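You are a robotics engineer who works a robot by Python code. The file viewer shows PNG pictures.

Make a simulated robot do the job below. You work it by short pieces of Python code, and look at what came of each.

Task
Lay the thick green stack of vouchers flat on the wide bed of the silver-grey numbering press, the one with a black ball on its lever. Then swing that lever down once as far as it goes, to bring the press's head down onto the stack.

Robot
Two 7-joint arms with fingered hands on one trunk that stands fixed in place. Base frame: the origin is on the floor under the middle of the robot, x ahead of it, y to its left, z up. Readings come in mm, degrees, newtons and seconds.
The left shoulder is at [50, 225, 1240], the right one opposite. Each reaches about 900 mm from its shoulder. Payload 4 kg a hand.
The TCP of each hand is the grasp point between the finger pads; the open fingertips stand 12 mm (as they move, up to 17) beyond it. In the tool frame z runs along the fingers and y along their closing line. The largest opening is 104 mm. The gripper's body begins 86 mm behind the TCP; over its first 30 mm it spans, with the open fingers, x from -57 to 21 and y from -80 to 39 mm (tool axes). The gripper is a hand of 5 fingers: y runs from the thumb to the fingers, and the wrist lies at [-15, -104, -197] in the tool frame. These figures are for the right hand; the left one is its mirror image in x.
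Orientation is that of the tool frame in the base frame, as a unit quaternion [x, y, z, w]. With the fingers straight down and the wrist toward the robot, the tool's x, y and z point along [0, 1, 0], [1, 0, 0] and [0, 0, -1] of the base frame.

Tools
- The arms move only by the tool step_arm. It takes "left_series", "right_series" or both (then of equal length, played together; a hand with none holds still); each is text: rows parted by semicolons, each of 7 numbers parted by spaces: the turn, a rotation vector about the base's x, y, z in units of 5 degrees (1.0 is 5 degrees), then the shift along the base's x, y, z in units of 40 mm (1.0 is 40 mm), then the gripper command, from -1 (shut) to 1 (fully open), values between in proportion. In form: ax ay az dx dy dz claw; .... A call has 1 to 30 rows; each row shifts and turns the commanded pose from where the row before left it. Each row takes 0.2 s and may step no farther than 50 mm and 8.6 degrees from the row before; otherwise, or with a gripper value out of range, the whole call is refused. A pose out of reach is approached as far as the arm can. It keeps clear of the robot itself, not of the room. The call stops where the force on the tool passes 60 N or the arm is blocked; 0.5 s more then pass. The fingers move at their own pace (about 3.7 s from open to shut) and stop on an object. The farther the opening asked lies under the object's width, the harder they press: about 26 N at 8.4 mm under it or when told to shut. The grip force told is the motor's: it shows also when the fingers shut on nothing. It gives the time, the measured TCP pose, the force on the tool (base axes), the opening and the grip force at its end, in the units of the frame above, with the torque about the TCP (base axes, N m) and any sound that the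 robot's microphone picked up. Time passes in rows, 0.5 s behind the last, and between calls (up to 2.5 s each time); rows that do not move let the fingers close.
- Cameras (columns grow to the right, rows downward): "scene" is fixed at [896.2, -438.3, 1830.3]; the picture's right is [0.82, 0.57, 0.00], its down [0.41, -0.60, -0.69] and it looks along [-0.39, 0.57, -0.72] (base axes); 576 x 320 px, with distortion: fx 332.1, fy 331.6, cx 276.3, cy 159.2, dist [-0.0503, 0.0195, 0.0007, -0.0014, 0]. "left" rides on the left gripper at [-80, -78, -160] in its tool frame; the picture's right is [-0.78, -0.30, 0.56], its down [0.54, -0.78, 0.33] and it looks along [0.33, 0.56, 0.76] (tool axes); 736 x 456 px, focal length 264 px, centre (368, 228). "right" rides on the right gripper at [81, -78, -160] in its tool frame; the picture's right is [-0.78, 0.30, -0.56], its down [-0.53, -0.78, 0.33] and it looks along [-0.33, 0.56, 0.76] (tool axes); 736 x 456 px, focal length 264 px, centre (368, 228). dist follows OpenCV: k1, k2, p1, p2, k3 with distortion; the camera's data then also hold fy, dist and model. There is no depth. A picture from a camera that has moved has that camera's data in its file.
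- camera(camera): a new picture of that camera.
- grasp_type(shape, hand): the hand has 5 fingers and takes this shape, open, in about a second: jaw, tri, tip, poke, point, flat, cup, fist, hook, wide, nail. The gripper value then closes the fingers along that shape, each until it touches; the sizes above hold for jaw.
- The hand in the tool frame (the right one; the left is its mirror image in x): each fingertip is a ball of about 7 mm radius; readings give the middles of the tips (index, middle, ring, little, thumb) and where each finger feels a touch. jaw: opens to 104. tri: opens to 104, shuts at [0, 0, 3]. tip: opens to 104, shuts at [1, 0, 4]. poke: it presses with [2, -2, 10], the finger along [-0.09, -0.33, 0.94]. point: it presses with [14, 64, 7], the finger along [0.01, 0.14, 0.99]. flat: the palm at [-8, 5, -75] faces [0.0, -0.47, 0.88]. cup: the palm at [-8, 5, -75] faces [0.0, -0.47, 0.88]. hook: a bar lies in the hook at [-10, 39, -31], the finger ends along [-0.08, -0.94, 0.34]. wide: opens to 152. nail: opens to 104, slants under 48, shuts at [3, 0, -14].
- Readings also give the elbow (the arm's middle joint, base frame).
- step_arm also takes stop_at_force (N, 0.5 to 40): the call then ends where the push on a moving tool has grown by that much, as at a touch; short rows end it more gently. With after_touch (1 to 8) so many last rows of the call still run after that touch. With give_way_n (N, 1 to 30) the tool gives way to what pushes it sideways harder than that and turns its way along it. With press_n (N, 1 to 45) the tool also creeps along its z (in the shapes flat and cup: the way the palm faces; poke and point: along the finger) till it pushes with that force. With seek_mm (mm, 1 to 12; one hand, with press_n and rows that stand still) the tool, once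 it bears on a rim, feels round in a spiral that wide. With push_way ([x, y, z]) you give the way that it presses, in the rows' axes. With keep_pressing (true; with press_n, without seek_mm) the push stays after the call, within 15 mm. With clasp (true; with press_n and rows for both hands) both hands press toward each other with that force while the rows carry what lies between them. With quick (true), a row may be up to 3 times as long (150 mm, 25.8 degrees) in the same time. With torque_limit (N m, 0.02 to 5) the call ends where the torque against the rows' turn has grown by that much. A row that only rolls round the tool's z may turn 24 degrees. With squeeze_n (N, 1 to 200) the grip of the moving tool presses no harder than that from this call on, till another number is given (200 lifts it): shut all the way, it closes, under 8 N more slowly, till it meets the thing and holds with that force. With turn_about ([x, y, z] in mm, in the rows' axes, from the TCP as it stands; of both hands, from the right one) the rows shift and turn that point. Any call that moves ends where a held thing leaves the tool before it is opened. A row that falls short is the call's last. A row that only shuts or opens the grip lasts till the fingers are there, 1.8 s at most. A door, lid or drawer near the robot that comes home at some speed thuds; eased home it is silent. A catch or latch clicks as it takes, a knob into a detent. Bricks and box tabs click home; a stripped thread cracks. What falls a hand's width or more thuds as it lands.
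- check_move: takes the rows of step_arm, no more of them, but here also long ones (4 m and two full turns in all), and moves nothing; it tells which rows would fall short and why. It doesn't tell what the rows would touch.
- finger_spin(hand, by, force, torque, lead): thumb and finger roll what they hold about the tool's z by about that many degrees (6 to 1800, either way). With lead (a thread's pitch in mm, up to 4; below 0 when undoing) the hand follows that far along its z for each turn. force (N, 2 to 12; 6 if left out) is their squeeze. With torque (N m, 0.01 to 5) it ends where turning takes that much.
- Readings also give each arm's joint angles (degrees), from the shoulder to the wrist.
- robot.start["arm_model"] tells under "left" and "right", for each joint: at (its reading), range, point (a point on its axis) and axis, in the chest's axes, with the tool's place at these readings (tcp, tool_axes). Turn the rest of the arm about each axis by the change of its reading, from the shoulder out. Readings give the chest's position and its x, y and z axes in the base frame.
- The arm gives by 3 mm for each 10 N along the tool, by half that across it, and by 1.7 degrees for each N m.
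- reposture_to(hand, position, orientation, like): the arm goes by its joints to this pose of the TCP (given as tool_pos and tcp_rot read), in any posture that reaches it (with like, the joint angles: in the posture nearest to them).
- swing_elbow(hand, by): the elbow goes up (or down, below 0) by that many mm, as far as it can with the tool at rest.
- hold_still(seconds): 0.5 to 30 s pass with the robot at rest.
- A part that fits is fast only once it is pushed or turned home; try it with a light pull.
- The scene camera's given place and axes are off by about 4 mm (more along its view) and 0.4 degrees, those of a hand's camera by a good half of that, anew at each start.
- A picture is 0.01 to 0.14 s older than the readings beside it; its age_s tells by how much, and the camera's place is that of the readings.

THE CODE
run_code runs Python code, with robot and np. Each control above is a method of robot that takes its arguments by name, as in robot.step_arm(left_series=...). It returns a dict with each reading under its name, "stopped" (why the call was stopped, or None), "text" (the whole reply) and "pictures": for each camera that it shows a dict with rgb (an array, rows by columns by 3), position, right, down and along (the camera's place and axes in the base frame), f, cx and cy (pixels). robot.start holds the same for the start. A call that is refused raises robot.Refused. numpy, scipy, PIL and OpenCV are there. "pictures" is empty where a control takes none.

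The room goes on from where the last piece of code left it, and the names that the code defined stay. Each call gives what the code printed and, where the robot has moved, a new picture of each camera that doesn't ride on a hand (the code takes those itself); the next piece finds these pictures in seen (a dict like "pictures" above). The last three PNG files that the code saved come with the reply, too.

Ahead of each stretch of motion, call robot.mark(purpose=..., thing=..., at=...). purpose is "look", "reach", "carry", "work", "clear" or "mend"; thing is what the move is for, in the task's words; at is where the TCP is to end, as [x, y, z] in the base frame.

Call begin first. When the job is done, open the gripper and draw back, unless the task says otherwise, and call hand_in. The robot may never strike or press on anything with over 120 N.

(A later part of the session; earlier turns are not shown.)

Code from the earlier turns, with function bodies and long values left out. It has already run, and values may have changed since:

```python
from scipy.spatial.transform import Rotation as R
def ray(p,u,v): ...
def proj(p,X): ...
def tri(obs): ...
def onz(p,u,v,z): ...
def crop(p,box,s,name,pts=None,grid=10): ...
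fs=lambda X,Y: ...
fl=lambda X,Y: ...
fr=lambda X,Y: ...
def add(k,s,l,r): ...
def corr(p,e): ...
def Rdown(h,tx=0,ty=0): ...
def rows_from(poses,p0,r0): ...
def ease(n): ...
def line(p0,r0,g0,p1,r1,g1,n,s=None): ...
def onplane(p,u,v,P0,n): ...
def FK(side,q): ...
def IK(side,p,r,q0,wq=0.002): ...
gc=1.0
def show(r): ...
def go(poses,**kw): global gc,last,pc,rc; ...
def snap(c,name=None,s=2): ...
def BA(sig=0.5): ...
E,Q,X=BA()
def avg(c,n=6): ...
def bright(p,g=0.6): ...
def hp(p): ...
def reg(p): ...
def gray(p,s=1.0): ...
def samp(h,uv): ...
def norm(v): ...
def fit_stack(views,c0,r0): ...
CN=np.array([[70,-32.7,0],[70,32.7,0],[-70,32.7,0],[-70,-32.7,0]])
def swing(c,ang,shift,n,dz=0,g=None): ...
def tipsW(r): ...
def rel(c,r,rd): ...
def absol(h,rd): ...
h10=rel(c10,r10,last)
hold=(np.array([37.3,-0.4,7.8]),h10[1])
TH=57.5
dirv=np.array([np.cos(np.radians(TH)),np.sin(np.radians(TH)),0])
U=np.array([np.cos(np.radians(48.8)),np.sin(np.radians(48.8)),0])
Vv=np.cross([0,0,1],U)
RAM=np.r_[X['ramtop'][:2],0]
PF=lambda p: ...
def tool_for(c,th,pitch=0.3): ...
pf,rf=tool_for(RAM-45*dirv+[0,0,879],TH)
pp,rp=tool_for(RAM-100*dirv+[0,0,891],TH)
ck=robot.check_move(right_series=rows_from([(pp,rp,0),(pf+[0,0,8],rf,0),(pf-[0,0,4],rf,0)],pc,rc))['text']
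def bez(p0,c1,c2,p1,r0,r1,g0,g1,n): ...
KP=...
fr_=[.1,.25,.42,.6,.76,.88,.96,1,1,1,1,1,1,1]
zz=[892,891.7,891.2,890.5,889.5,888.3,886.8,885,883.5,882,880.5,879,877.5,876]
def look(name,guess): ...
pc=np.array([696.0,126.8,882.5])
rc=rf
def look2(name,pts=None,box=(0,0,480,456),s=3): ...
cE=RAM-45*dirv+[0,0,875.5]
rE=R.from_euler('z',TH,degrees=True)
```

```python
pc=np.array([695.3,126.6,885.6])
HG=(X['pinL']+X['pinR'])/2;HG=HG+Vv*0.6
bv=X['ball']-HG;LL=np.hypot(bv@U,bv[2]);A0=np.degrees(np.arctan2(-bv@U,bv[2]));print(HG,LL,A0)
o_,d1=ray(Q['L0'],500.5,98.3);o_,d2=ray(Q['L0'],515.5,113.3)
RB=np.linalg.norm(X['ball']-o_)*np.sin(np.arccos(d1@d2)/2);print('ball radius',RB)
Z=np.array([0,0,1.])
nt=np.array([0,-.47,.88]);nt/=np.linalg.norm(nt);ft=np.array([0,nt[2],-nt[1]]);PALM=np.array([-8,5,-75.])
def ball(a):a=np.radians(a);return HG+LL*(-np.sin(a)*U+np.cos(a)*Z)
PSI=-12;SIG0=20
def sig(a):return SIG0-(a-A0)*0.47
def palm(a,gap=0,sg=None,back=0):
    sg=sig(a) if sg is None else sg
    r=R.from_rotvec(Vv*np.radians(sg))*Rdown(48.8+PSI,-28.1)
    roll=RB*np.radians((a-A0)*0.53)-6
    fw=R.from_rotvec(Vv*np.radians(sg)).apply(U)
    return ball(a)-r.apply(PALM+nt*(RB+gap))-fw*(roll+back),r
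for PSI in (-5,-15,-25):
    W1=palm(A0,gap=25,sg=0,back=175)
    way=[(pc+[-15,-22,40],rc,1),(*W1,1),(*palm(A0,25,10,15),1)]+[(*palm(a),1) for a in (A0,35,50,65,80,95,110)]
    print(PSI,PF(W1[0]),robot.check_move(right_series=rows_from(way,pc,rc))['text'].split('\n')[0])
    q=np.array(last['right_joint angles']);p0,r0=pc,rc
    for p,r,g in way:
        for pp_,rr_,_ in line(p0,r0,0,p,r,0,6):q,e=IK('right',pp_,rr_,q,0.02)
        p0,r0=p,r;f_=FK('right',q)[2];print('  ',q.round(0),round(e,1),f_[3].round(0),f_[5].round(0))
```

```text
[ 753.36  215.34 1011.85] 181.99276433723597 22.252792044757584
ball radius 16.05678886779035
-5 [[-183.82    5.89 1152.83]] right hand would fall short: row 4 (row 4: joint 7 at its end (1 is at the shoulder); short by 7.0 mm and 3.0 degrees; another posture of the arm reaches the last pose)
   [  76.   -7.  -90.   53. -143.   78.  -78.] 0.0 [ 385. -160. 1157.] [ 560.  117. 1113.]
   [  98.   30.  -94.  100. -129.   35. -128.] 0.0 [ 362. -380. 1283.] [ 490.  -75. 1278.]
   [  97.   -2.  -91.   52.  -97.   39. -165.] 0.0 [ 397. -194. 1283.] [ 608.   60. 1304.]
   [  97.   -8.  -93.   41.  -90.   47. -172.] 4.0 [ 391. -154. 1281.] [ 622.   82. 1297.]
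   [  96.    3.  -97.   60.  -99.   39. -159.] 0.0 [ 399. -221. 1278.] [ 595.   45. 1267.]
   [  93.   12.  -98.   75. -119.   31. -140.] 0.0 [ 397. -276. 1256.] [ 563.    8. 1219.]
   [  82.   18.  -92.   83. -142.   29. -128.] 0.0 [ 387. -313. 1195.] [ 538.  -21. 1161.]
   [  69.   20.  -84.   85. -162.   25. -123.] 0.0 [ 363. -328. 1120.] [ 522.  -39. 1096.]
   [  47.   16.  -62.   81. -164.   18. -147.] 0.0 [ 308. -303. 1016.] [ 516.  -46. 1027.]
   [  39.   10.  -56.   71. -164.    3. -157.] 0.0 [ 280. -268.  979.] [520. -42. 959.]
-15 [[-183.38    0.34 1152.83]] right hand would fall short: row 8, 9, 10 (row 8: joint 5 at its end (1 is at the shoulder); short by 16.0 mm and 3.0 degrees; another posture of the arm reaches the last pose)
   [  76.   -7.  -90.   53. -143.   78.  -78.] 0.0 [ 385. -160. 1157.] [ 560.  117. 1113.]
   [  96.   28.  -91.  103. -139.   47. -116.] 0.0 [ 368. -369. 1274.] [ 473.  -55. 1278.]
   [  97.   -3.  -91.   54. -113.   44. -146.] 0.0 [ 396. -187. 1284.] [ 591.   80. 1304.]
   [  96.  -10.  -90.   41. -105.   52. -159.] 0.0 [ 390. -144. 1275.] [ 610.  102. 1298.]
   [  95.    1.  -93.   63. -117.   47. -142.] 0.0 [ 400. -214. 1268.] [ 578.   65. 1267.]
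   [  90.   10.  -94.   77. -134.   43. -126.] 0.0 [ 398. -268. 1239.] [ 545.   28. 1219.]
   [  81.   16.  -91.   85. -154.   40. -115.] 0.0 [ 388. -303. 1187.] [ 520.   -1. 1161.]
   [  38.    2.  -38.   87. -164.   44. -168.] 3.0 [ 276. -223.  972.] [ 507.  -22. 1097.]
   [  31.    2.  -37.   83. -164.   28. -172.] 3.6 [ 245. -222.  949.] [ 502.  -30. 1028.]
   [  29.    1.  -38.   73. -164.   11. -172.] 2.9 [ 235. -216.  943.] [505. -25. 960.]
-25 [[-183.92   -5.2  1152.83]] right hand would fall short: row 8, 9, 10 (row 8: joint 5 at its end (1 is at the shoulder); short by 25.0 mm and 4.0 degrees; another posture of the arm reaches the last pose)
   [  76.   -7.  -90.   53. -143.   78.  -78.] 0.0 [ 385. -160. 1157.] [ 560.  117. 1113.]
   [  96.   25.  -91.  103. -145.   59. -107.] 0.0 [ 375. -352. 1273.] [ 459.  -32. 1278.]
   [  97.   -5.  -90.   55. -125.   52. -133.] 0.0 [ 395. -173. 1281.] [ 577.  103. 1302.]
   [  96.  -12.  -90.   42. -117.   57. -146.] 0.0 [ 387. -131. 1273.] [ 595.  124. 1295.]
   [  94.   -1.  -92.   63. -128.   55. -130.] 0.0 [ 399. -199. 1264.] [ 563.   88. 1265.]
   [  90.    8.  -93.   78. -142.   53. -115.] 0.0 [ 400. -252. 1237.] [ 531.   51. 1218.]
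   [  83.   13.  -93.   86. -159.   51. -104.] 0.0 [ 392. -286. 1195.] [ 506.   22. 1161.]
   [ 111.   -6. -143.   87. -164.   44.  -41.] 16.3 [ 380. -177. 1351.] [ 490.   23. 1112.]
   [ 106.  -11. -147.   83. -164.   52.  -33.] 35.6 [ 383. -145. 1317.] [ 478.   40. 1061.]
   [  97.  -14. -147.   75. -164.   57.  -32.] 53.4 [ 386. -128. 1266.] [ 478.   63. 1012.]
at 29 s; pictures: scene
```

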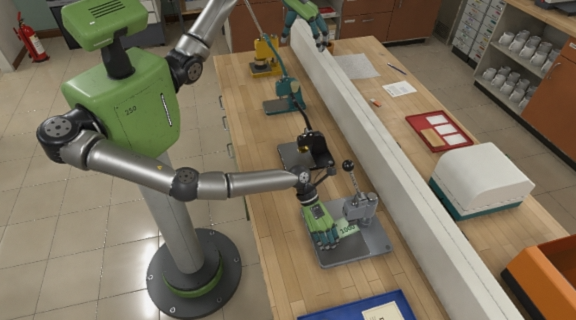

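```python
def palm(a,gap=0,sg=None,back=0,psi=None):
    sg=sig(a) if sg is None else sg
    psi=np.interp(a,PA,PP) if psi is None else psi
    r=R.from_rotvec(Vv*np.radians(sg))*Rdown(48.8+psi,-28.1)
    roll=RB*np.radians((a-A0)-(SIG0-sig(a)))-6
    fw=R.from_rotvec(Vv*np.radians(sg)).apply(U)
    return ball(a)-r.apply(PALM+nt*(RB+gap))-fw*(roll+back),r
def sig(a):return float(np.interp(a,[A0,60,85,97,112],[20,10,-2,-12,-26]))
qs=np.array(last['right_joint angles'])
for PA,PP in [([A0,60,85,97,112],[-16,-4,3,6,10]),([A0,60,85,97,112],[-16,-2,7,11,18]),([A0,60,85,97,112],[-16,-5,0,2,4])]:
    W1=palm(A0,gap=25,sg=0,back=175,psi=-12)
    way=[(pc+[-15,-22,40],rc,1),(*W1,1),(*palm(A0,25,10,15),1)]+[(*palm(a),1) for a in (A0,35,50,60,70,80,85,90,97,104,112)]
    back=[(*palm(a),1) for a in (104,97,90,85,80,70,60,50,35,A0)]
    print(PP,robot.check_move(right_series=rows_from(way+back,pc,rc))['text'].split('\n')[0])
    q=qs.copy();p0,r0=pc,rc
    for p,r,g in way:
        for pp_,rr_,_ in line(p0,r0,0,p,r,0,5):q,e=IK('right',pp_,rr_,q,0.02)
        p0,r0=p,r;f_=FK('right',q)[2];print('  ',q.round(0),round(e,1),f_[3].round(0),f_[5].round(0))
```

```text
[-16, -4, 3, 6, 10] every row is in reach
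   [  76.   -7.  -90.   53. -143.   78.  -78.] 0.0 [ 385. -160. 1157.] [ 560.  117. 1113.]
   [  97.   28.  -92.  102. -137.   44. -119.] 0.0 [ 366. -373. 1276.] [ 477.  -62. 1278.]
   [  98.   -3.  -92.   54. -114.   45. -144.] 0.0 [ 396. -186. 1286.] [ 589.   82. 1304.]
   [  96.  -10.  -91.   42. -106.   52. -157.] 0.0 [ 389. -143. 1277.] [ 608.  104. 1297.]
   [  95.    1.  -92.   60. -111.   47. -150.] 0.0 [ 400. -212. 1268.] [ 585.   62. 1273.]
   [  91.   10.  -93.   74. -116.   41. -146.] 0.0 [ 398. -268. 1245.] [ 564.   18. 1233.]
   [  88.   15.  -93.   79. -120.   36. -145.] 0.0 [ 394. -295. 1226.] [ 554.   -7. 1201.]
   [  83.   18.  -93.   83. -128.   29. -143.] 0.0 [ 386. -317. 1196.] [ 545.  -29. 1160.]
   [  77.   21.  -91.   83. -135.   22. -143.] 0.0 [ 376. -329. 1163.] [ 540.  -46. 1117.]
   [  74.   21.  -90.   82. -138.   18. -144.] 0.0 [ 371. -332. 1146.] [ 539.  -52. 1094.]
   [  69.   21.  -87.   81. -143.   13. -145.] 0.0 [ 361. -333. 1119.] [ 538.  -58. 1067.]
   [  62.   20.  -83.   77. -148.    5. -147.] 0.0 [ 348. -327. 1086.] [ 540.  -64. 1027.]
   [  57.   18.  -80.   71. -151.   -5. -151.] 0.0 [ 337. -313. 1059.] [544. -66. 986.]
   [  54.   13.  -79.   60. -154.  -19. -154.] 0.0 [ 330. -286. 1039.] [554. -64. 940.]
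[-16, -2, 7, 11, 18] every row is in reach
   [  76.   -7.  -90.   53. -143.   78.  -78.] 0.0 [ 385. -160. 1157.] [ 560.  117. 1113.]
   [  97.   28.  -92.  102. -137.   44. -119.] 0.0 [ 366. -373. 1276.] [ 477.  -62. 1278.]
   [  98.   -3.  -92.   54. -114.   45. -144.] 0.0 [ 396. -186. 1286.] [ 589.   82. 1304.]
   [  96.  -10.  -91.   42. -106.   52. -157.] 0.0 [ 389. -143. 1277.] [ 608.  104. 1297.]
   [  94.    1.  -92.   60. -110.   47. -151.] 0.0 [ 400. -213. 1267.] [ 587.   60. 1273.]
   [  91.   10.  -92.   73. -114.   40. -149.] 0.0 [ 398. -269. 1243.] [ 567.   15. 1233.]
   [  87.   15.  -93.   78. -117.   35. -150.] 0.0 [ 393. -296. 1224.] [ 558.  -11. 1201.]
   [  83.   19.  -93.   81. -121.   27. -151.] 0.0 [ 386. -318. 1197.] [ 551.  -34. 1160.]
   [  78.   21.  -93.   82. -124.   18. -154.] 0.0 [ 378. -330. 1171.] [ 548.  -51. 1117.]
   [  77.   21.  -95.   81. -124.   13. -156.] 0.0 [ 375. -332. 1162.] [ 548.  -58. 1094.]
   [  74.   21.  -94.   79. -126.    7. -157.] 0.0 [ 370. -332. 1144.] [ 548.  -65. 1067.]
   [  70.   20.  -96.   74. -128.   -4. -159.] 0.0 [ 366. -326. 1126.] [ 551.  -71. 1028.]
   [  69.   17.  -99.   67. -131.  -16. -159.] 0.0 [ 366. -310. 1114.] [560. -74. 987.]
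   [  66.   12. -102.   56. -135.  -31. -158.] 0.0 [ 364. -280. 1094.] [573. -73. 943.]
[-16, -5, 0, 2, 4] every row is in reach
   [  76.   -7.  -90.   53. -143.   78.  -78.] 0.0 [ 385. -160. 1157.] [ 560.  117. 1113.]
   [  97.   28.  -92.  102. -137.   44. -119.] 0.0 [ 366. -373. 1276.] [ 477.  -62. 1278.]
   [  98.   -3.  -92.   54. -114.   45. -144.] 0.0 [ 396. -186. 1286.] [ 589.   82. 1304.]
   [  96.  -10.  -91.   42. -106.   52. -157.] 0.0 [ 389. -143. 1277.] [ 608.  104. 1297.]
   [  95.    1.  -92.   61. -111.   48. -149.] 0.0 [ 400. -212. 1268.] [ 585.   62. 1273.]
   [  91.   10.  -93.   74. -117.   41. -144.] 0.0 [ 398. -267. 1246.] [ 563.   19. 1233.]
   [  88.   15.  -94.   79. -122.   36. -143.] 0.0 [ 394. -294. 1227.] [ 552.   -5. 1201.]
   [  82.   18.  -92.   83. -131.   31. -139.] 0.0 [ 386. -316. 1195.] [ 541.  -26. 1160.]
   [  76.   20.  -90.   84. -141.   25. -138.] 0.0 [ 375. -328. 1157.] [ 534.  -42. 1117.]
   [  72.   21.  -88.   83. -145.   21. -137.] 0.0 [ 368. -331. 1138.] [ 533.  -48. 1094.]
   [  66.   21.  -84.   82. -152.   17. -137.] 0.0 [ 357. -331. 1107.] [ 531.  -53. 1067.]
   [  58.   20.  -78.   79. -159.   10. -139.] 0.0 [ 339. -324. 1068.] [ 531.  -58. 1027.]
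   [  51.   17.  -71.   73. -164.    1. -144.] 0.0 [ 319. -306. 1031.] [533. -59. 986.]
   [  46.   12.  -67.   63. -164.  -12. -151.] 0.0 [ 306. -278. 1007.] [540. -55. 939.]
at 29 s; pictures: scene
```

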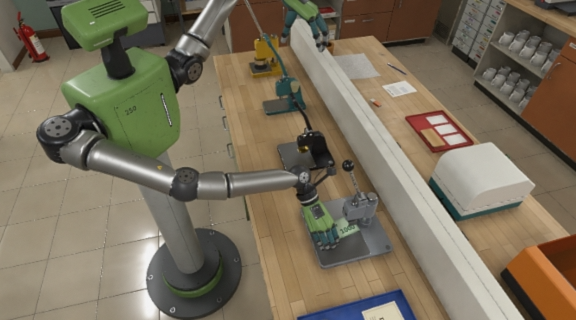

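```python
PA,PP=[A0,60,85,97,112],[-16,-3,4,7,12]
W1=palm(A0,gap=27,sg=0,back=155,psi=-13)
path=bez(pc,pc-12*U+75*Z,W1[0]-25*U-110*Z,W1[0],rc,W1[1],gc,1.0,16)
handpts=np.array([(x,y,z) for x in (-58,-15,24) for y,z in [(-68,11),(74,11),(74,-40),(40,-90),(0,-129),(-80,-116)]]+[(81,-78,-160),(100,-90,-185),(-15,-104,-197)],float)
obst=np.array([HG+(ball(A0)-HG)*t for t in np.linspace(0,1,12)]+[RAM-24*U+v*Vv+z*Z for v in(-22,0,22) for z in (935,965,995)])
print([round(float(np.min(np.linalg.norm((p+r.apply(handpts))[:,None]-obst[None],axis=2)))) for p,r,g in path])
print([round(float((p+r.apply(last['right_fingertips']))[:,2].min()-8.5-875.5)) for p,r,g in path])
ck=robot.check_move(right_series=rows_from(path,pc,rc))['text'];print(ck)
if ck.startswith('every'):
    robot.mark(purpose='reach',thing='black ball on the lever of the numbering press',at=[round(v) for v in palm(A0)[0]])
    go(path)
    if not last['stopped']:
        last=robot.grasp_type(shape='flat',hand='right');show(last)
    look2('R14',np.r_[cE+rE.apply(CN),[ball(A0),HG]],(0,0,736,456),2)
    tp_=np.array(last['right_fingertips'])-PALM;print(np.c_[tp_[:,0],tp_@ft,tp_@nt]);print(pc)
```

```text
[53, 52, 53, 56, 52, 49, 48, 56, 77, 76, 71, 63, 55, 48, 44, 44]
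[0, 6, 16, 29, 45, 64, 85, 107, 130, 153, 176, 198, 217, 232, 242, 245]
every row is in reach
right fingertips at the last pose, as now bent (base frame): [[663.0, 107.0, 1173.0], [673.0, 93.0, 1173.0], [682.0, 79.0, 1177.0], [684.0, 62.0, 1188.0], [596.0, 52.0, 1129.0]]
stopped None
time 32.2
right_tool_pos [630.6, 76.5, 1153.3]
right_tcp_rot [0.442, 0.865, 0.211, 0.109]
right_force [0.6, -0.5, 0.8]
right_torque [-0.03, 0.0, 0.0]
right_finger_gap 97.9
right_finger_force 0.0
right_fingertips [[6.0, 54.1, 3.8], [-11.1, 58.6, 4.1], [-29.3, 60.3, 0.0], [-43.4, 55.3, -17.6], [-0.1, -58.9, 2.4]]
right_joint angles [97.9, 24.5, -93.3, 97.5, -135.2, 43.4, -118.8]
right_elbow [372.3, -351.7, 1283.3]
> right_shape: jaw
> right joints allow a turn about the tool's z of: [350.0, -20.0]
stopped None
time 33.1
right_tool_pos [630.5, 76.5, 1153.2]
right_tcp_rot [0.443, 0.864, 0.211, 0.109]
right_force [0.0, 0.0, -0.5]
right_torque [-0.02, -0.02, 0.01]
right_finger_gap 0.0
right_finger_force 0.0
right_fingertips [[11.1, 92.4, -20.1], [-11.3, 103.2, -17.1], [-31.4, 93.9, -20.1], [-53.7, 72.0, -30.8], [48.4, 51.3, -44.8]]
right_joint angles [97.9, 24.5, -93.2, 97.6, -135.2, 43.4, -118.7]
right_elbow [372.3, -351.7, 1283.3]
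> right_shape: flat
[[ 19.1  102.96   7.25]
 [ -3.3  113.9    4.81]
 [-23.4  104.28   6.54]
 [-45.7   79.92   7.42]
 [ 56.4   55.07   4.83]]
[ 630.22   75.95 1154.83]
at 33 s; pictures: scene, a.png, b.png, c.png
```

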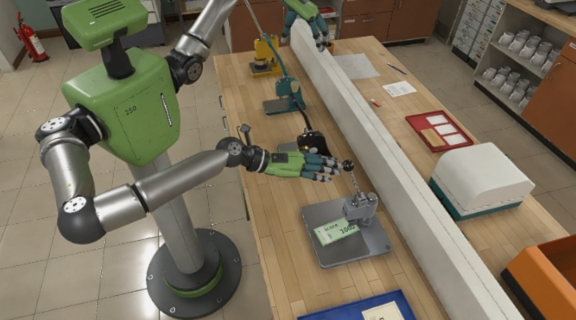

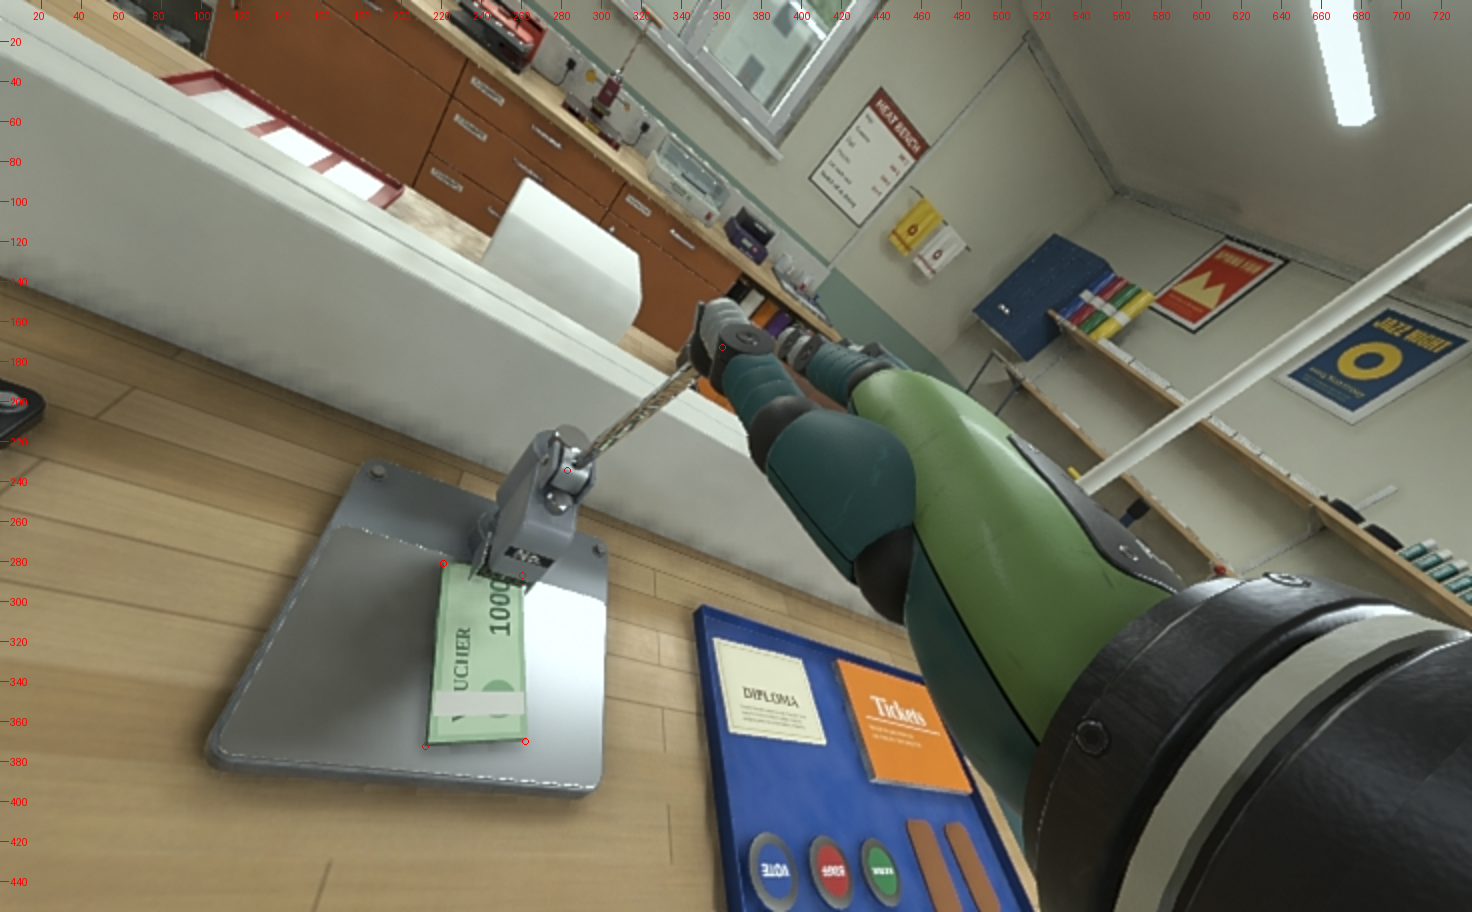

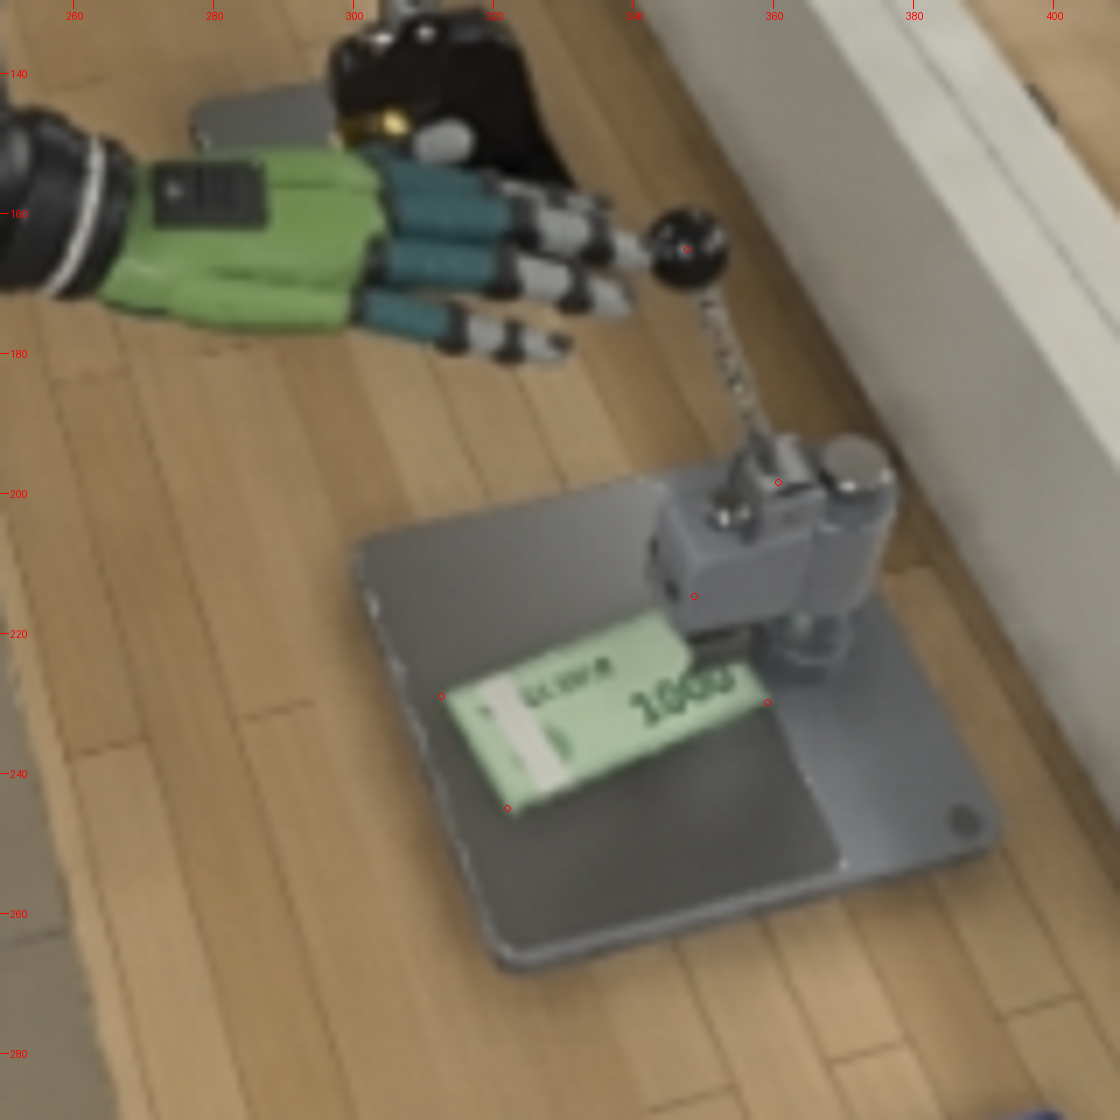

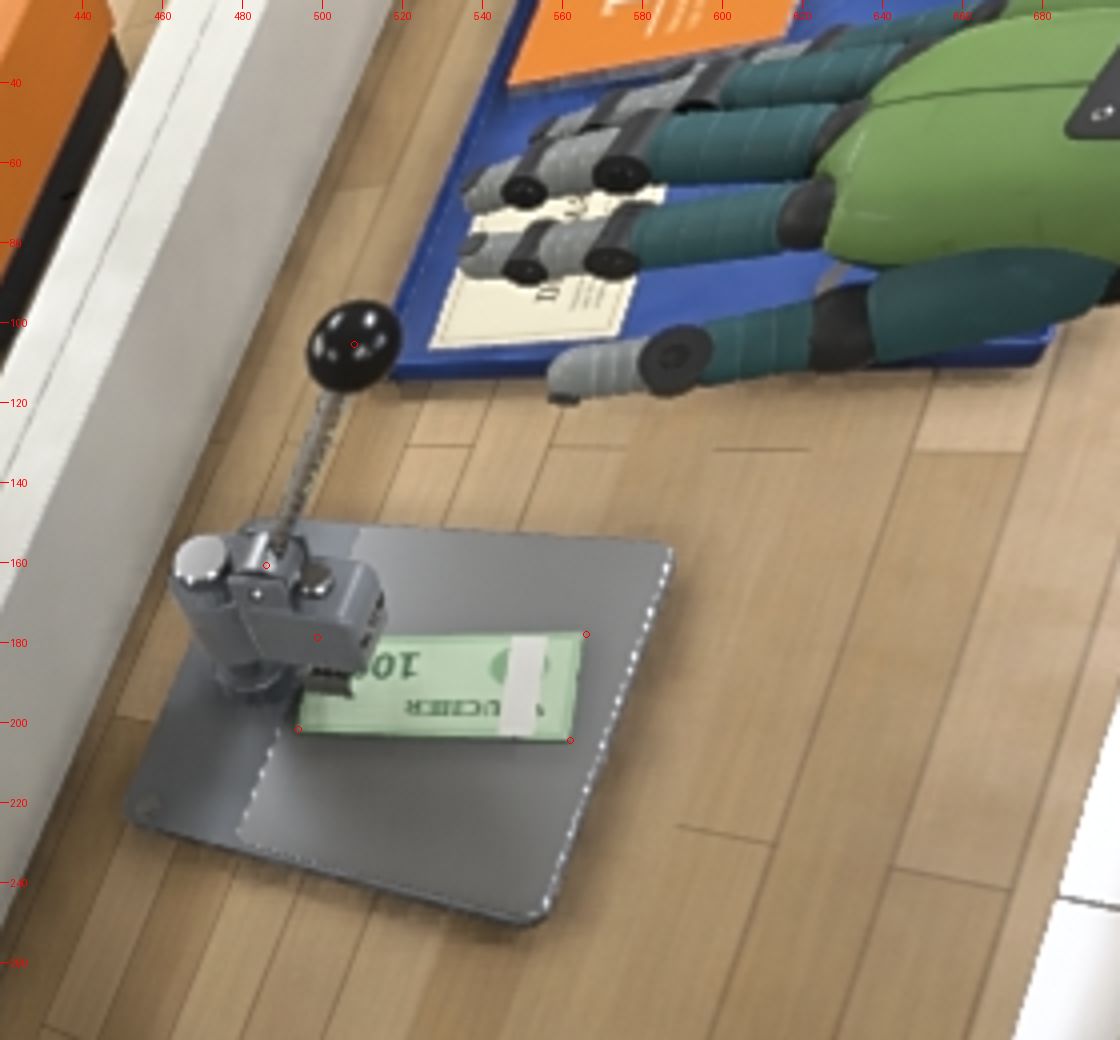

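```python
def sig(a):return float(np.interp(a,[A0,60,85,97,112],[20,9,-5,-16,-30]))
GAP0=0.
def palm(a,gap=0,sg=None,back=0,psi=None):
    sg=sig(a) if sg is None else sg
    psi=np.interp(a,PA,PP) if psi is None else psi
    r=R.from_rotvec(Vv*np.radians(sg))*Rdown(48.8+psi,-28.1)
    roll=RB*np.radians((a-A0)-(SIG0-sig(a)))-11
    fw=R.from_rotvec(Vv*np.radians(sg)).apply(U)
    return ball(a)-r.apply(PALM+nt*(RB+gap+GAP0))-fw*(roll+back),r
pc=pc+[0.2,0.4,-1.2]
path=[(*palm(A0,gap=26-12*t**6,sg=20*t*t,back=160*(1-t),psi=-13-3*t),1.0) for t in ease(9)]
arc=[(*palm(a),1) for a in (A0,35,50,60,70,80,85,90,94,97,104,112)]
ck=robot.check_move(right_series=rows_from(path+arc+arc[::-2][1:],pc,rc))['text'];print(ck)
if ck.startswith('every'):
    robot.mark(purpose='reach',thing='black ball on the lever of the numbering press',at=[round(v) for v in palm(A0)[0]])
    go(path)
    if not last['stopped']:
        go([(*palm(A0,gap=g_),1.0) for g_ in (10,6,3,1,-1)],stop_at_force=2)
    look2('R15',np.r_[cE+rE.apply(CN),[ball(A0),HG]],(0,0,736,456),2)
    t_=R.from_quat(last['right_tcp_rot']).inv().apply(ball(A0)-last['right_tool_pos'])-PALM;print('ball in palm frame',t_[0],t_@ft,t_@nt)
```

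```text
every row is in reach
right fingertips at the last pose, as now bent (base frame): [[760.0, 220.0, 1137.0], [781.0, 208.0, 1138.0], [787.0, 186.0, 1140.0], [780.0, 155.0, 1147.0], [700.0, 221.0, 1151.0]]
stopped None
time 35.4
right_tool_pos [725.1, 182.3, 1129.0]
right_tcp_rot [0.466, 0.88, 0.044, 0.075]
right_force [-0.4, 0.6, -0.4]
right_torque [0.0, -0.03, 0.0]
right_finger_gap 0.0
right_finger_force 0.1
right_fingertips [[11.1, 92.4, -20.1], [-10.9, 106.2, -18.6], [-33.1, 96.9, -24.4], [-54.4, 74.2, -36.5], [41.7, 56.1, -47.7]]
right_joint angles [97.9, -13.7, -92.7, 34.7, -100.0, 51.2, -161.5]
right_elbow [379.5, -122.2, 1286.5]
> right_shape: flat
> right joints allow a turn about the tool's z of: [30.0, 0.0]
stopped None
time 36.8
right_tool_pos [722.0, 179.6, 1115.0]
right_tcp_rot [0.466, 0.88, 0.043, 0.076]
right_force [-0.5, -0.2, 0.5]
right_torque [0.01, -0.01, -0.01]
right_finger_gap 0.0
right_finger_force 0.0
right_fingertips [[11.1, 92.4, -20.1], [-10.9, 106.2, -18.6], [-33.1, 96.9, -24.4], [-54.4, 74.2, -36.5], [41.7, 56.1, -47.7]]
right_joint angles [97.2, -11.7, -94.2, 39.0, -101.8, 50.3, -158.2]
right_elbow [385.9, -134.5, 1281.1]
> right_shape: flat
> right joints allow a turn about the tool's z of: [30.0, 0.0]
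ball in palm frame -3.6837246820162743 -10.170199382451553 14.717490304117291
at 37 s; pictures: scene, a.png, b.png, c.png
```

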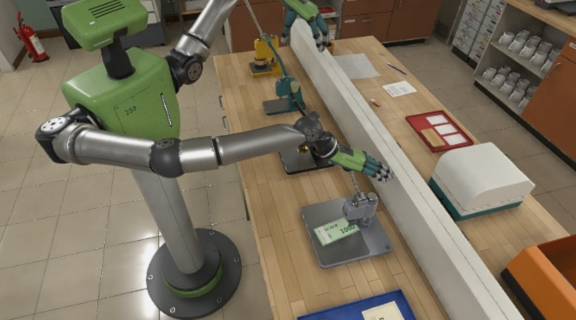

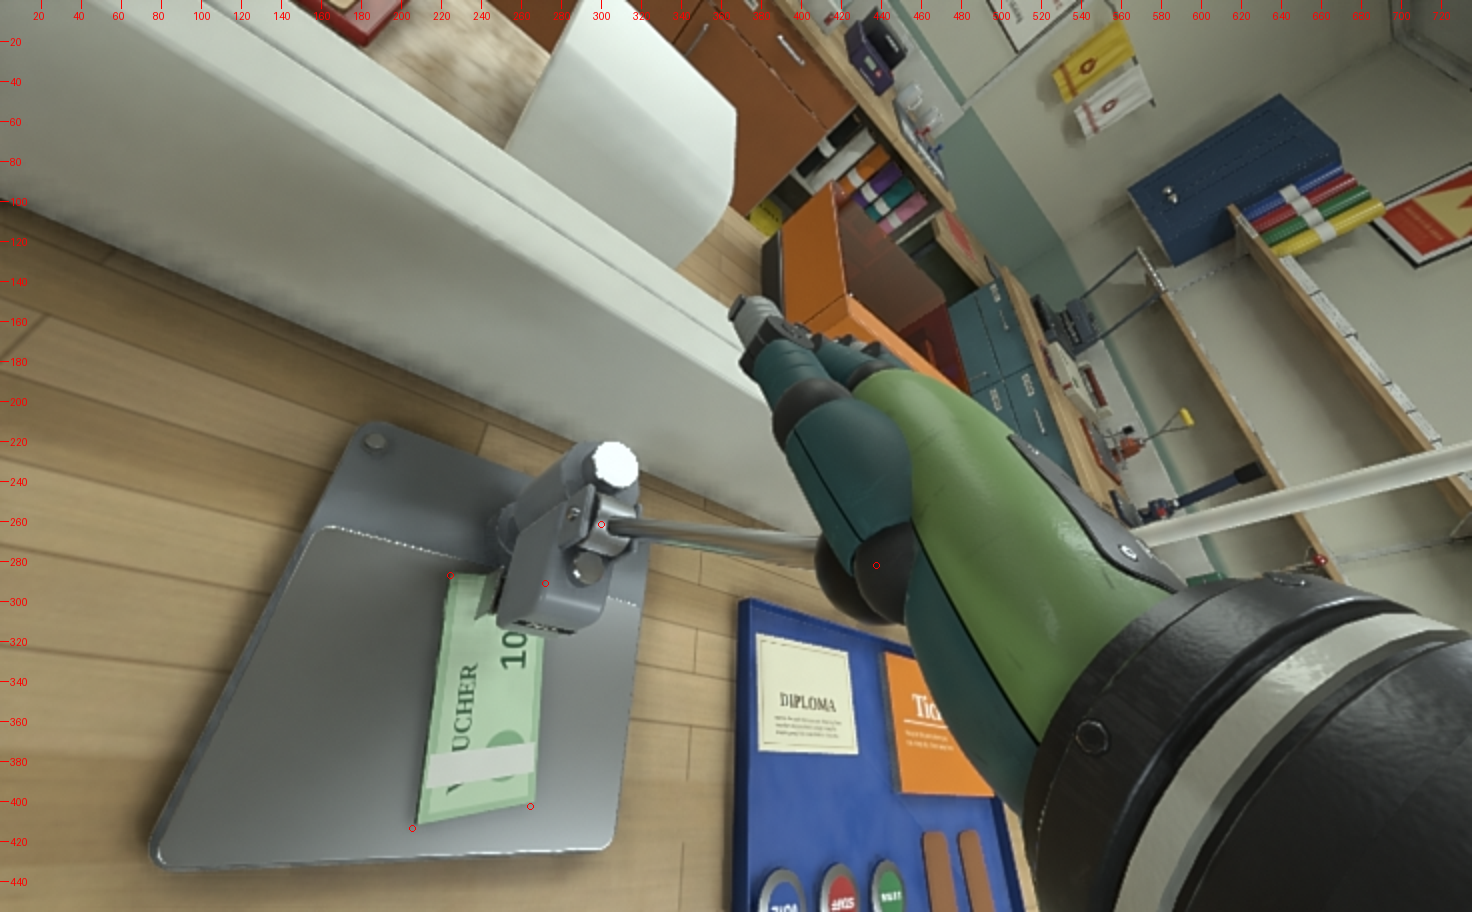

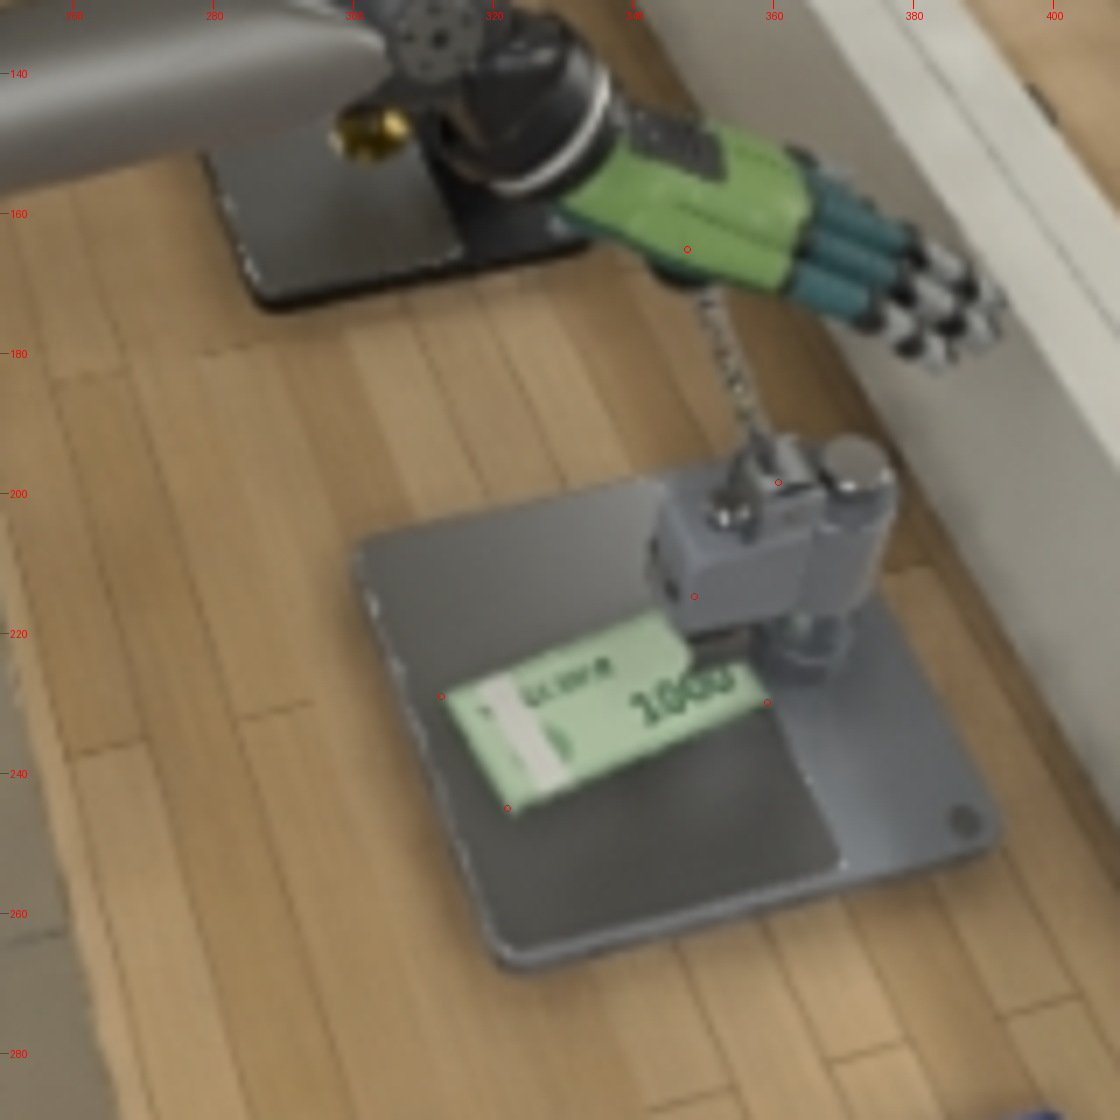

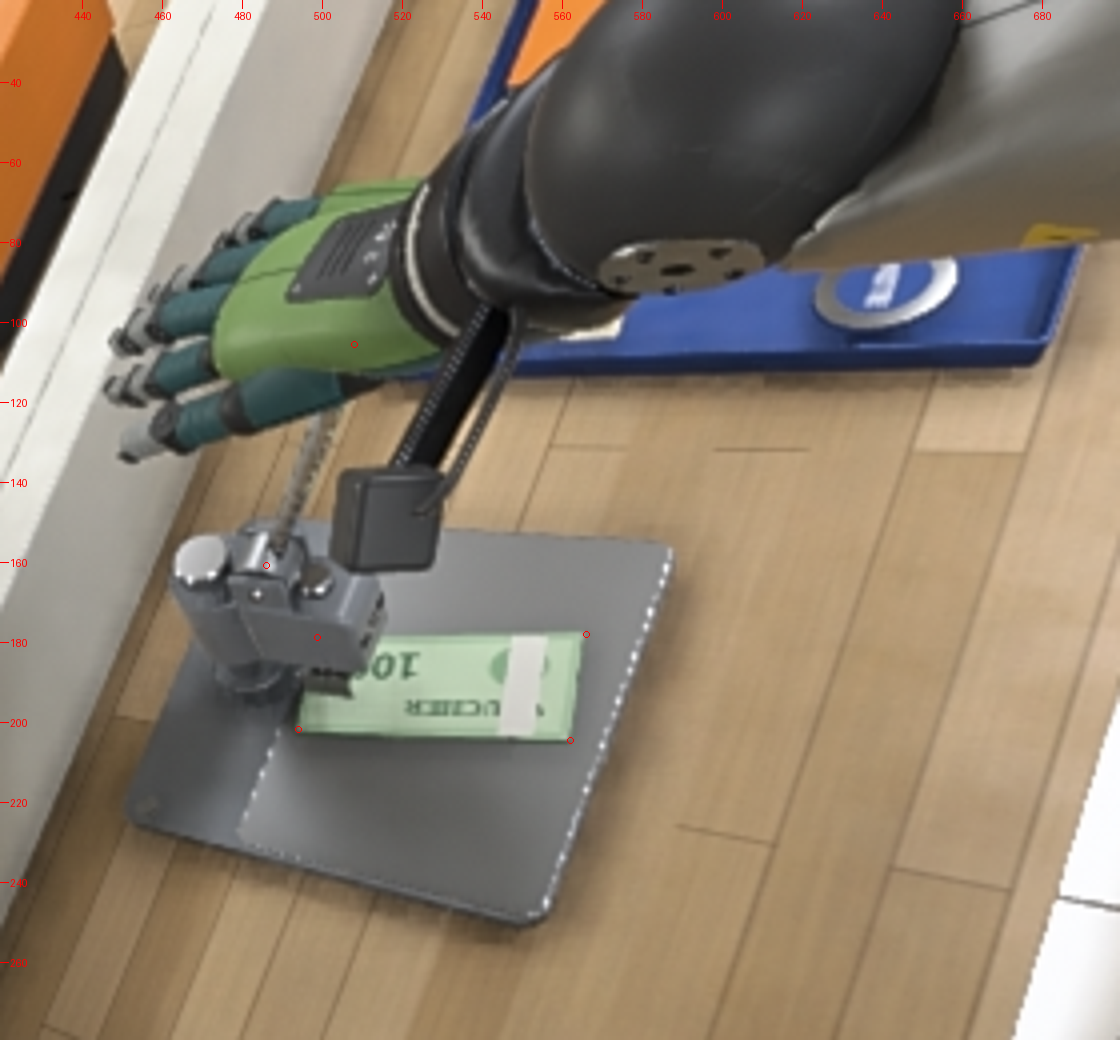

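```python
go([(*palm(A0,gap=g_),1.0) for g_ in (-3,-5,-7,-9,-11)],stop_at_force=2)
look2('R16',np.r_[cE+rE.apply(CN),[HG+(ball(A0)-HG)*t for t in (0,.3,.6,.8,1)]],(180,180,520,430),4)
t_=R.from_quat(last['right_tcp_rot']).inv().apply(ball(A0)-last['right_tool_pos'])-PALM;print('ball in palm frame',t_[0],t_@ft,t_@nt)
print(np.array(last['right_force'])@np.stack([U,Vv,Z],1))
```

```text
stopped stopped in row 5 (right hand): the force on the tool changed by as much as was asked; the commanded pose now lies on the row's line, as far along as the tool got
time 38.4
right_tool_pos [722.1, 178.2, 1109.2]
right_tcp_rot [0.466, 0.88, 0.042, 0.076]
right_force [0.7, 0.8, 1.5]
right_torque [-0.06, 0.03, 0.02]
right_finger_gap 0.0
right_finger_force 0.0
right_fingertips [[11.1, 92.4, -20.1], [-10.9, 106.2, -18.6], [-33.1, 96.9, -24.4], [-54.4, 74.2, -36.5], [41.7, 56.1, -47.7]]
right_joint angles [96.9, -11.1, -94.6, 40.1, -102.3, 50.1, -157.4]
right_elbow [388.1, -136.0, 1278.6]
> right_shape: flat
> right joints allow a turn about the tool's z of: [30.0, 0.0]
> stopped in row 5 (right hand): the force on the tool changed by as much as was asked; the commanded pose now lies on the row's line, as far along as the tool got
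ball in palm frame -3.0800500696262105 -11.595504300445713 9.02214646856663
[1.06 0.   1.5 ]
at 38 s; pictures: scene, a.png, b.png, c.png
```

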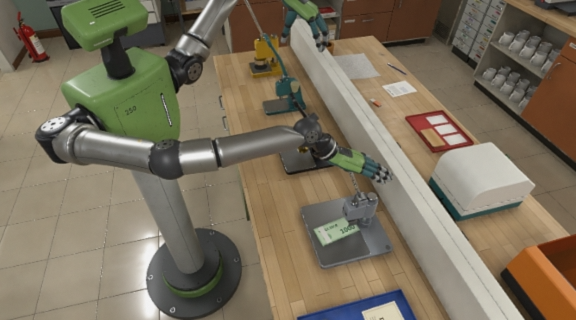

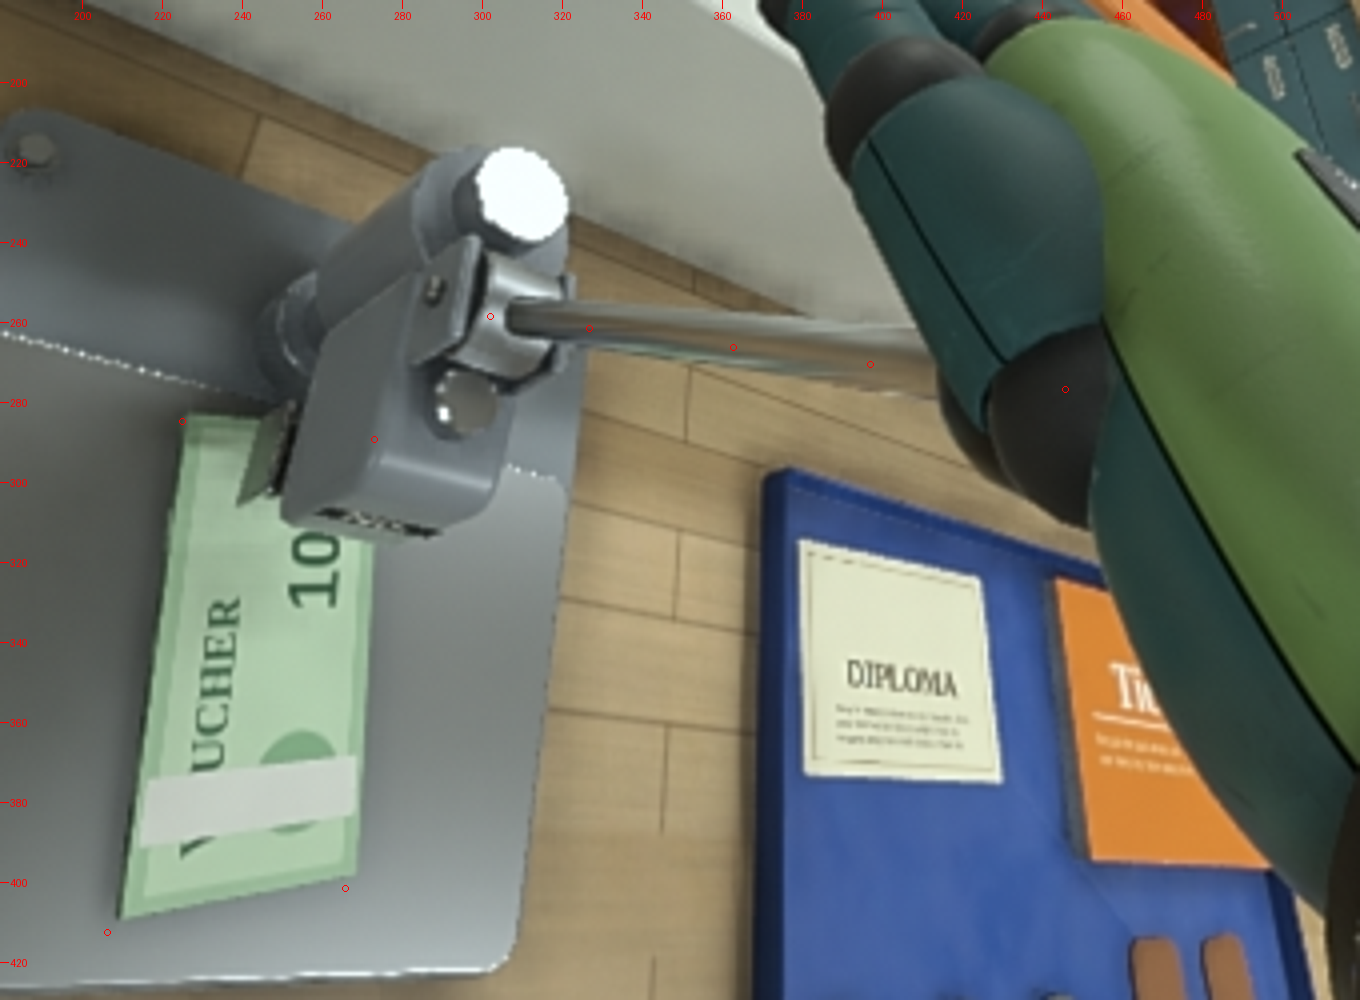

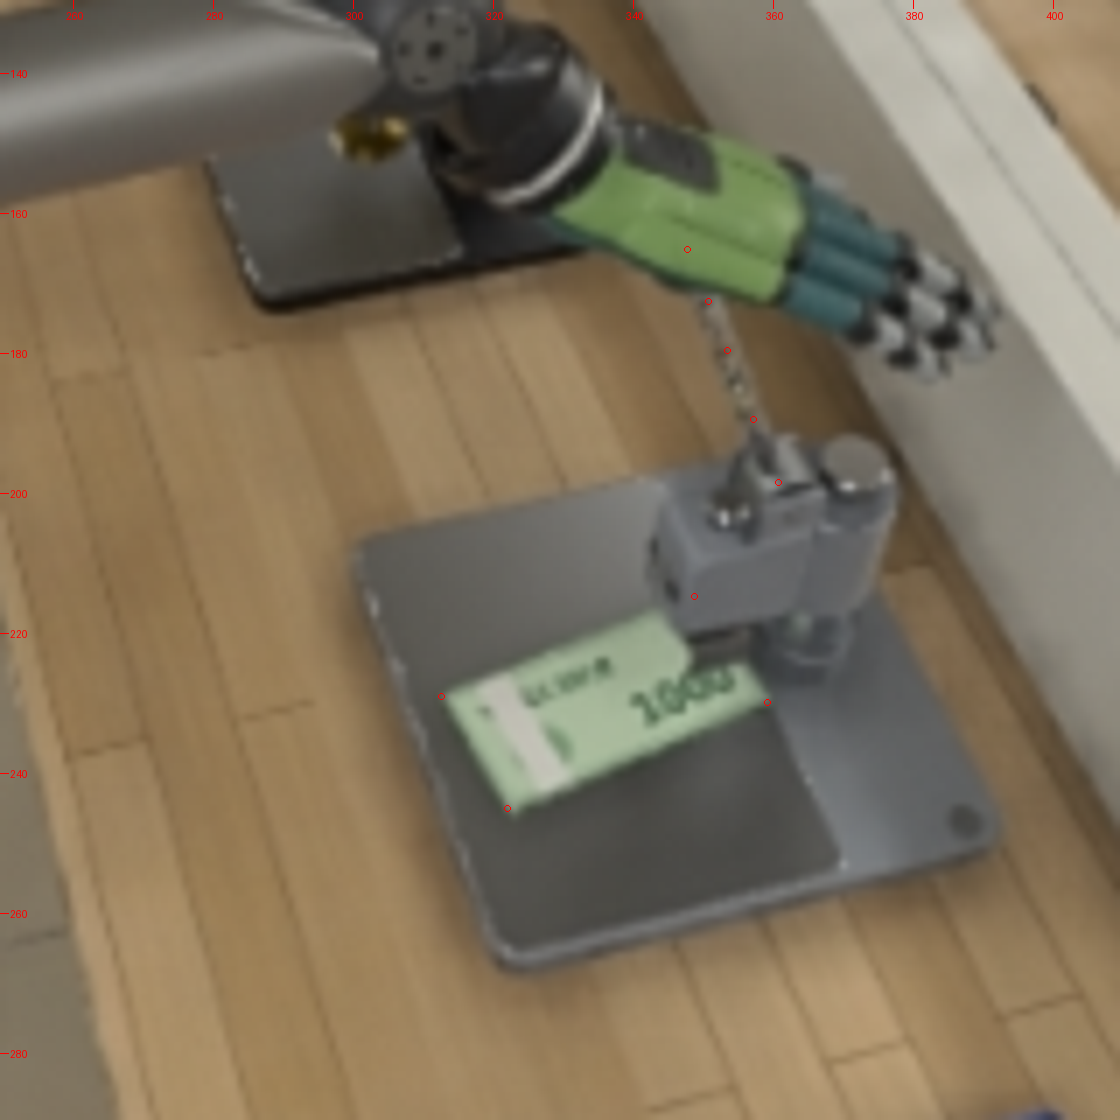

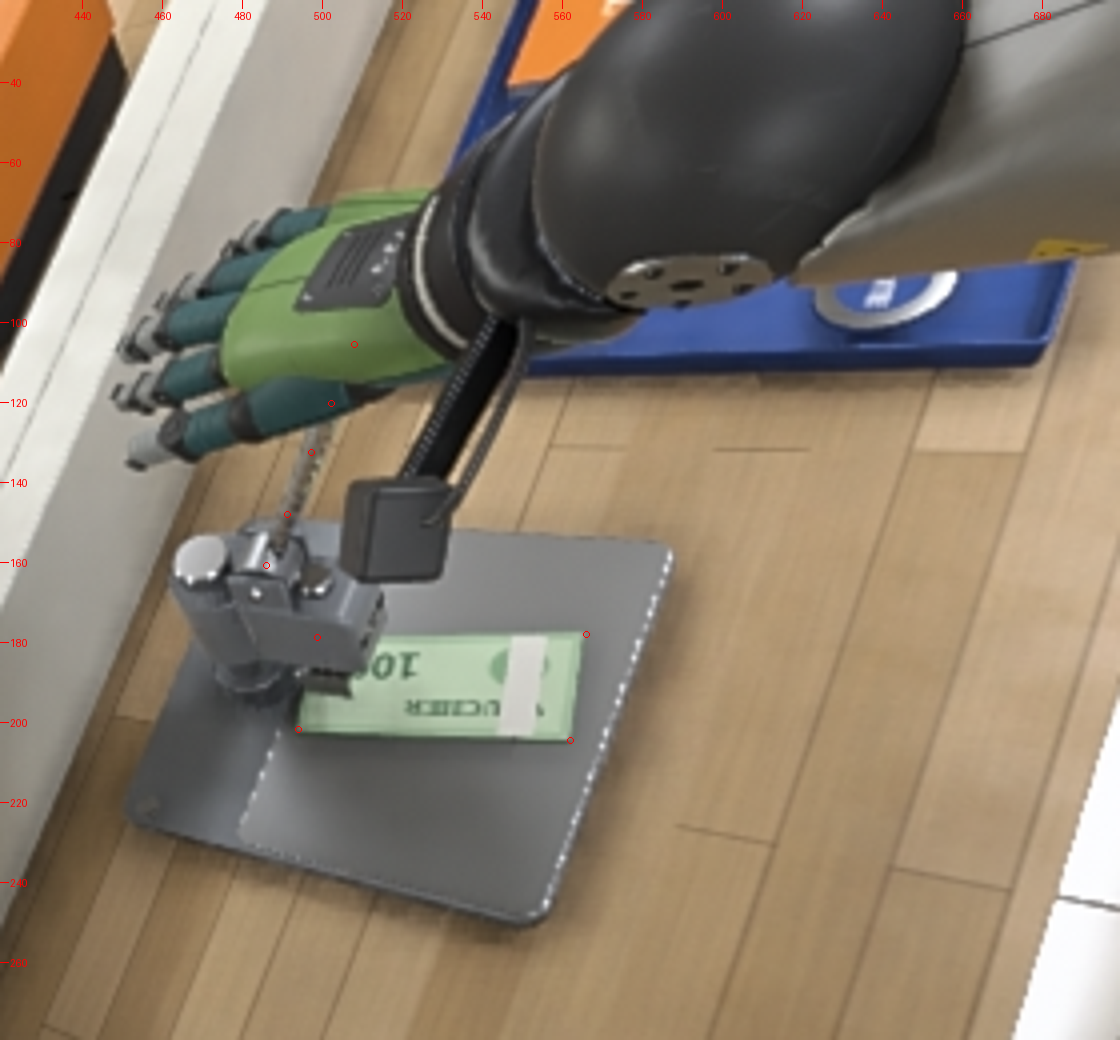

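```python
GAP0=-7.5
pc=palm(A0,gap=0.3)[0];rc=palm(A0)[1];print(pc)
robot.mark(purpose='work',thing='lever of the numbering press',at=[round(v) for v in palm(88)[0]])
def lever_report(name,a):
    F=np.array(last['right_force']);ar=np.radians(a)
    print('F uvz',F@np.stack([U,Vv,Z],1),'tangential',F@(np.cos(ar)*U+np.sin(ar)*Z),'radial',F@(-np.sin(ar)*U+np.cos(ar)*Z))
    die=[X[k]-[0,0,d] for k in ('dieFL','dieFR') for d in (0,10,20,28.5)]
    look2(name,np.r_[die,[HG+(ball(a)-HG)*t for t in (0,.3,.6,.8,1)]],(120,100,520,400),4)
    t_=R.from_quat(last['right_tcp_rot']).inv().apply(ball(a)-last['right_tool_pos'])-PALM;print('ball in palm frame',t_[0],t_@ft,t_@nt)
go([(*palm(a),1.0) for a in (23.2,25,27.5,30.5,33.5,36.5,39.5,42.5,44.7,46)])
lever_report('R17',46)
```

```text
[ 721.72  177.93 1109.55]
stopped None
time 40.6
right_tool_pos [680.4, 139.2, 1074.1]
right_tcp_rot [0.408, 0.904, 0.109, 0.065]
right_force [1.0, 2.7, 3.2]
right_torque [-0.25, 0.09, -0.03]
right_finger_gap 0.0
right_finger_force 0.1
right_fingertips [[11.1, 92.4, -20.1], [-10.9, 106.2, -18.6], [-33.1, 96.9, -24.4], [-54.4, 74.2, -36.5], [41.7, 56.1, -47.7]]
right_joint angles [94.2, 7.1, -96.9, 69.1, -111.1, 39.5, -146.4]
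right_elbow [401.1, -247.8, 1262.4]
> right_shape: flat
> right joints allow a turn about the tool's z of: [90.0, -10.0]
F uvz [2.69 1.03 3.2 ] tangential 4.170664057299152 radial 0.2877318668322841
ball in palm frame -1.9119502605069698 -8.139434176970132 12.20981257412859
at 41 s; pictures: scene, a.png, b.png, c.png
```

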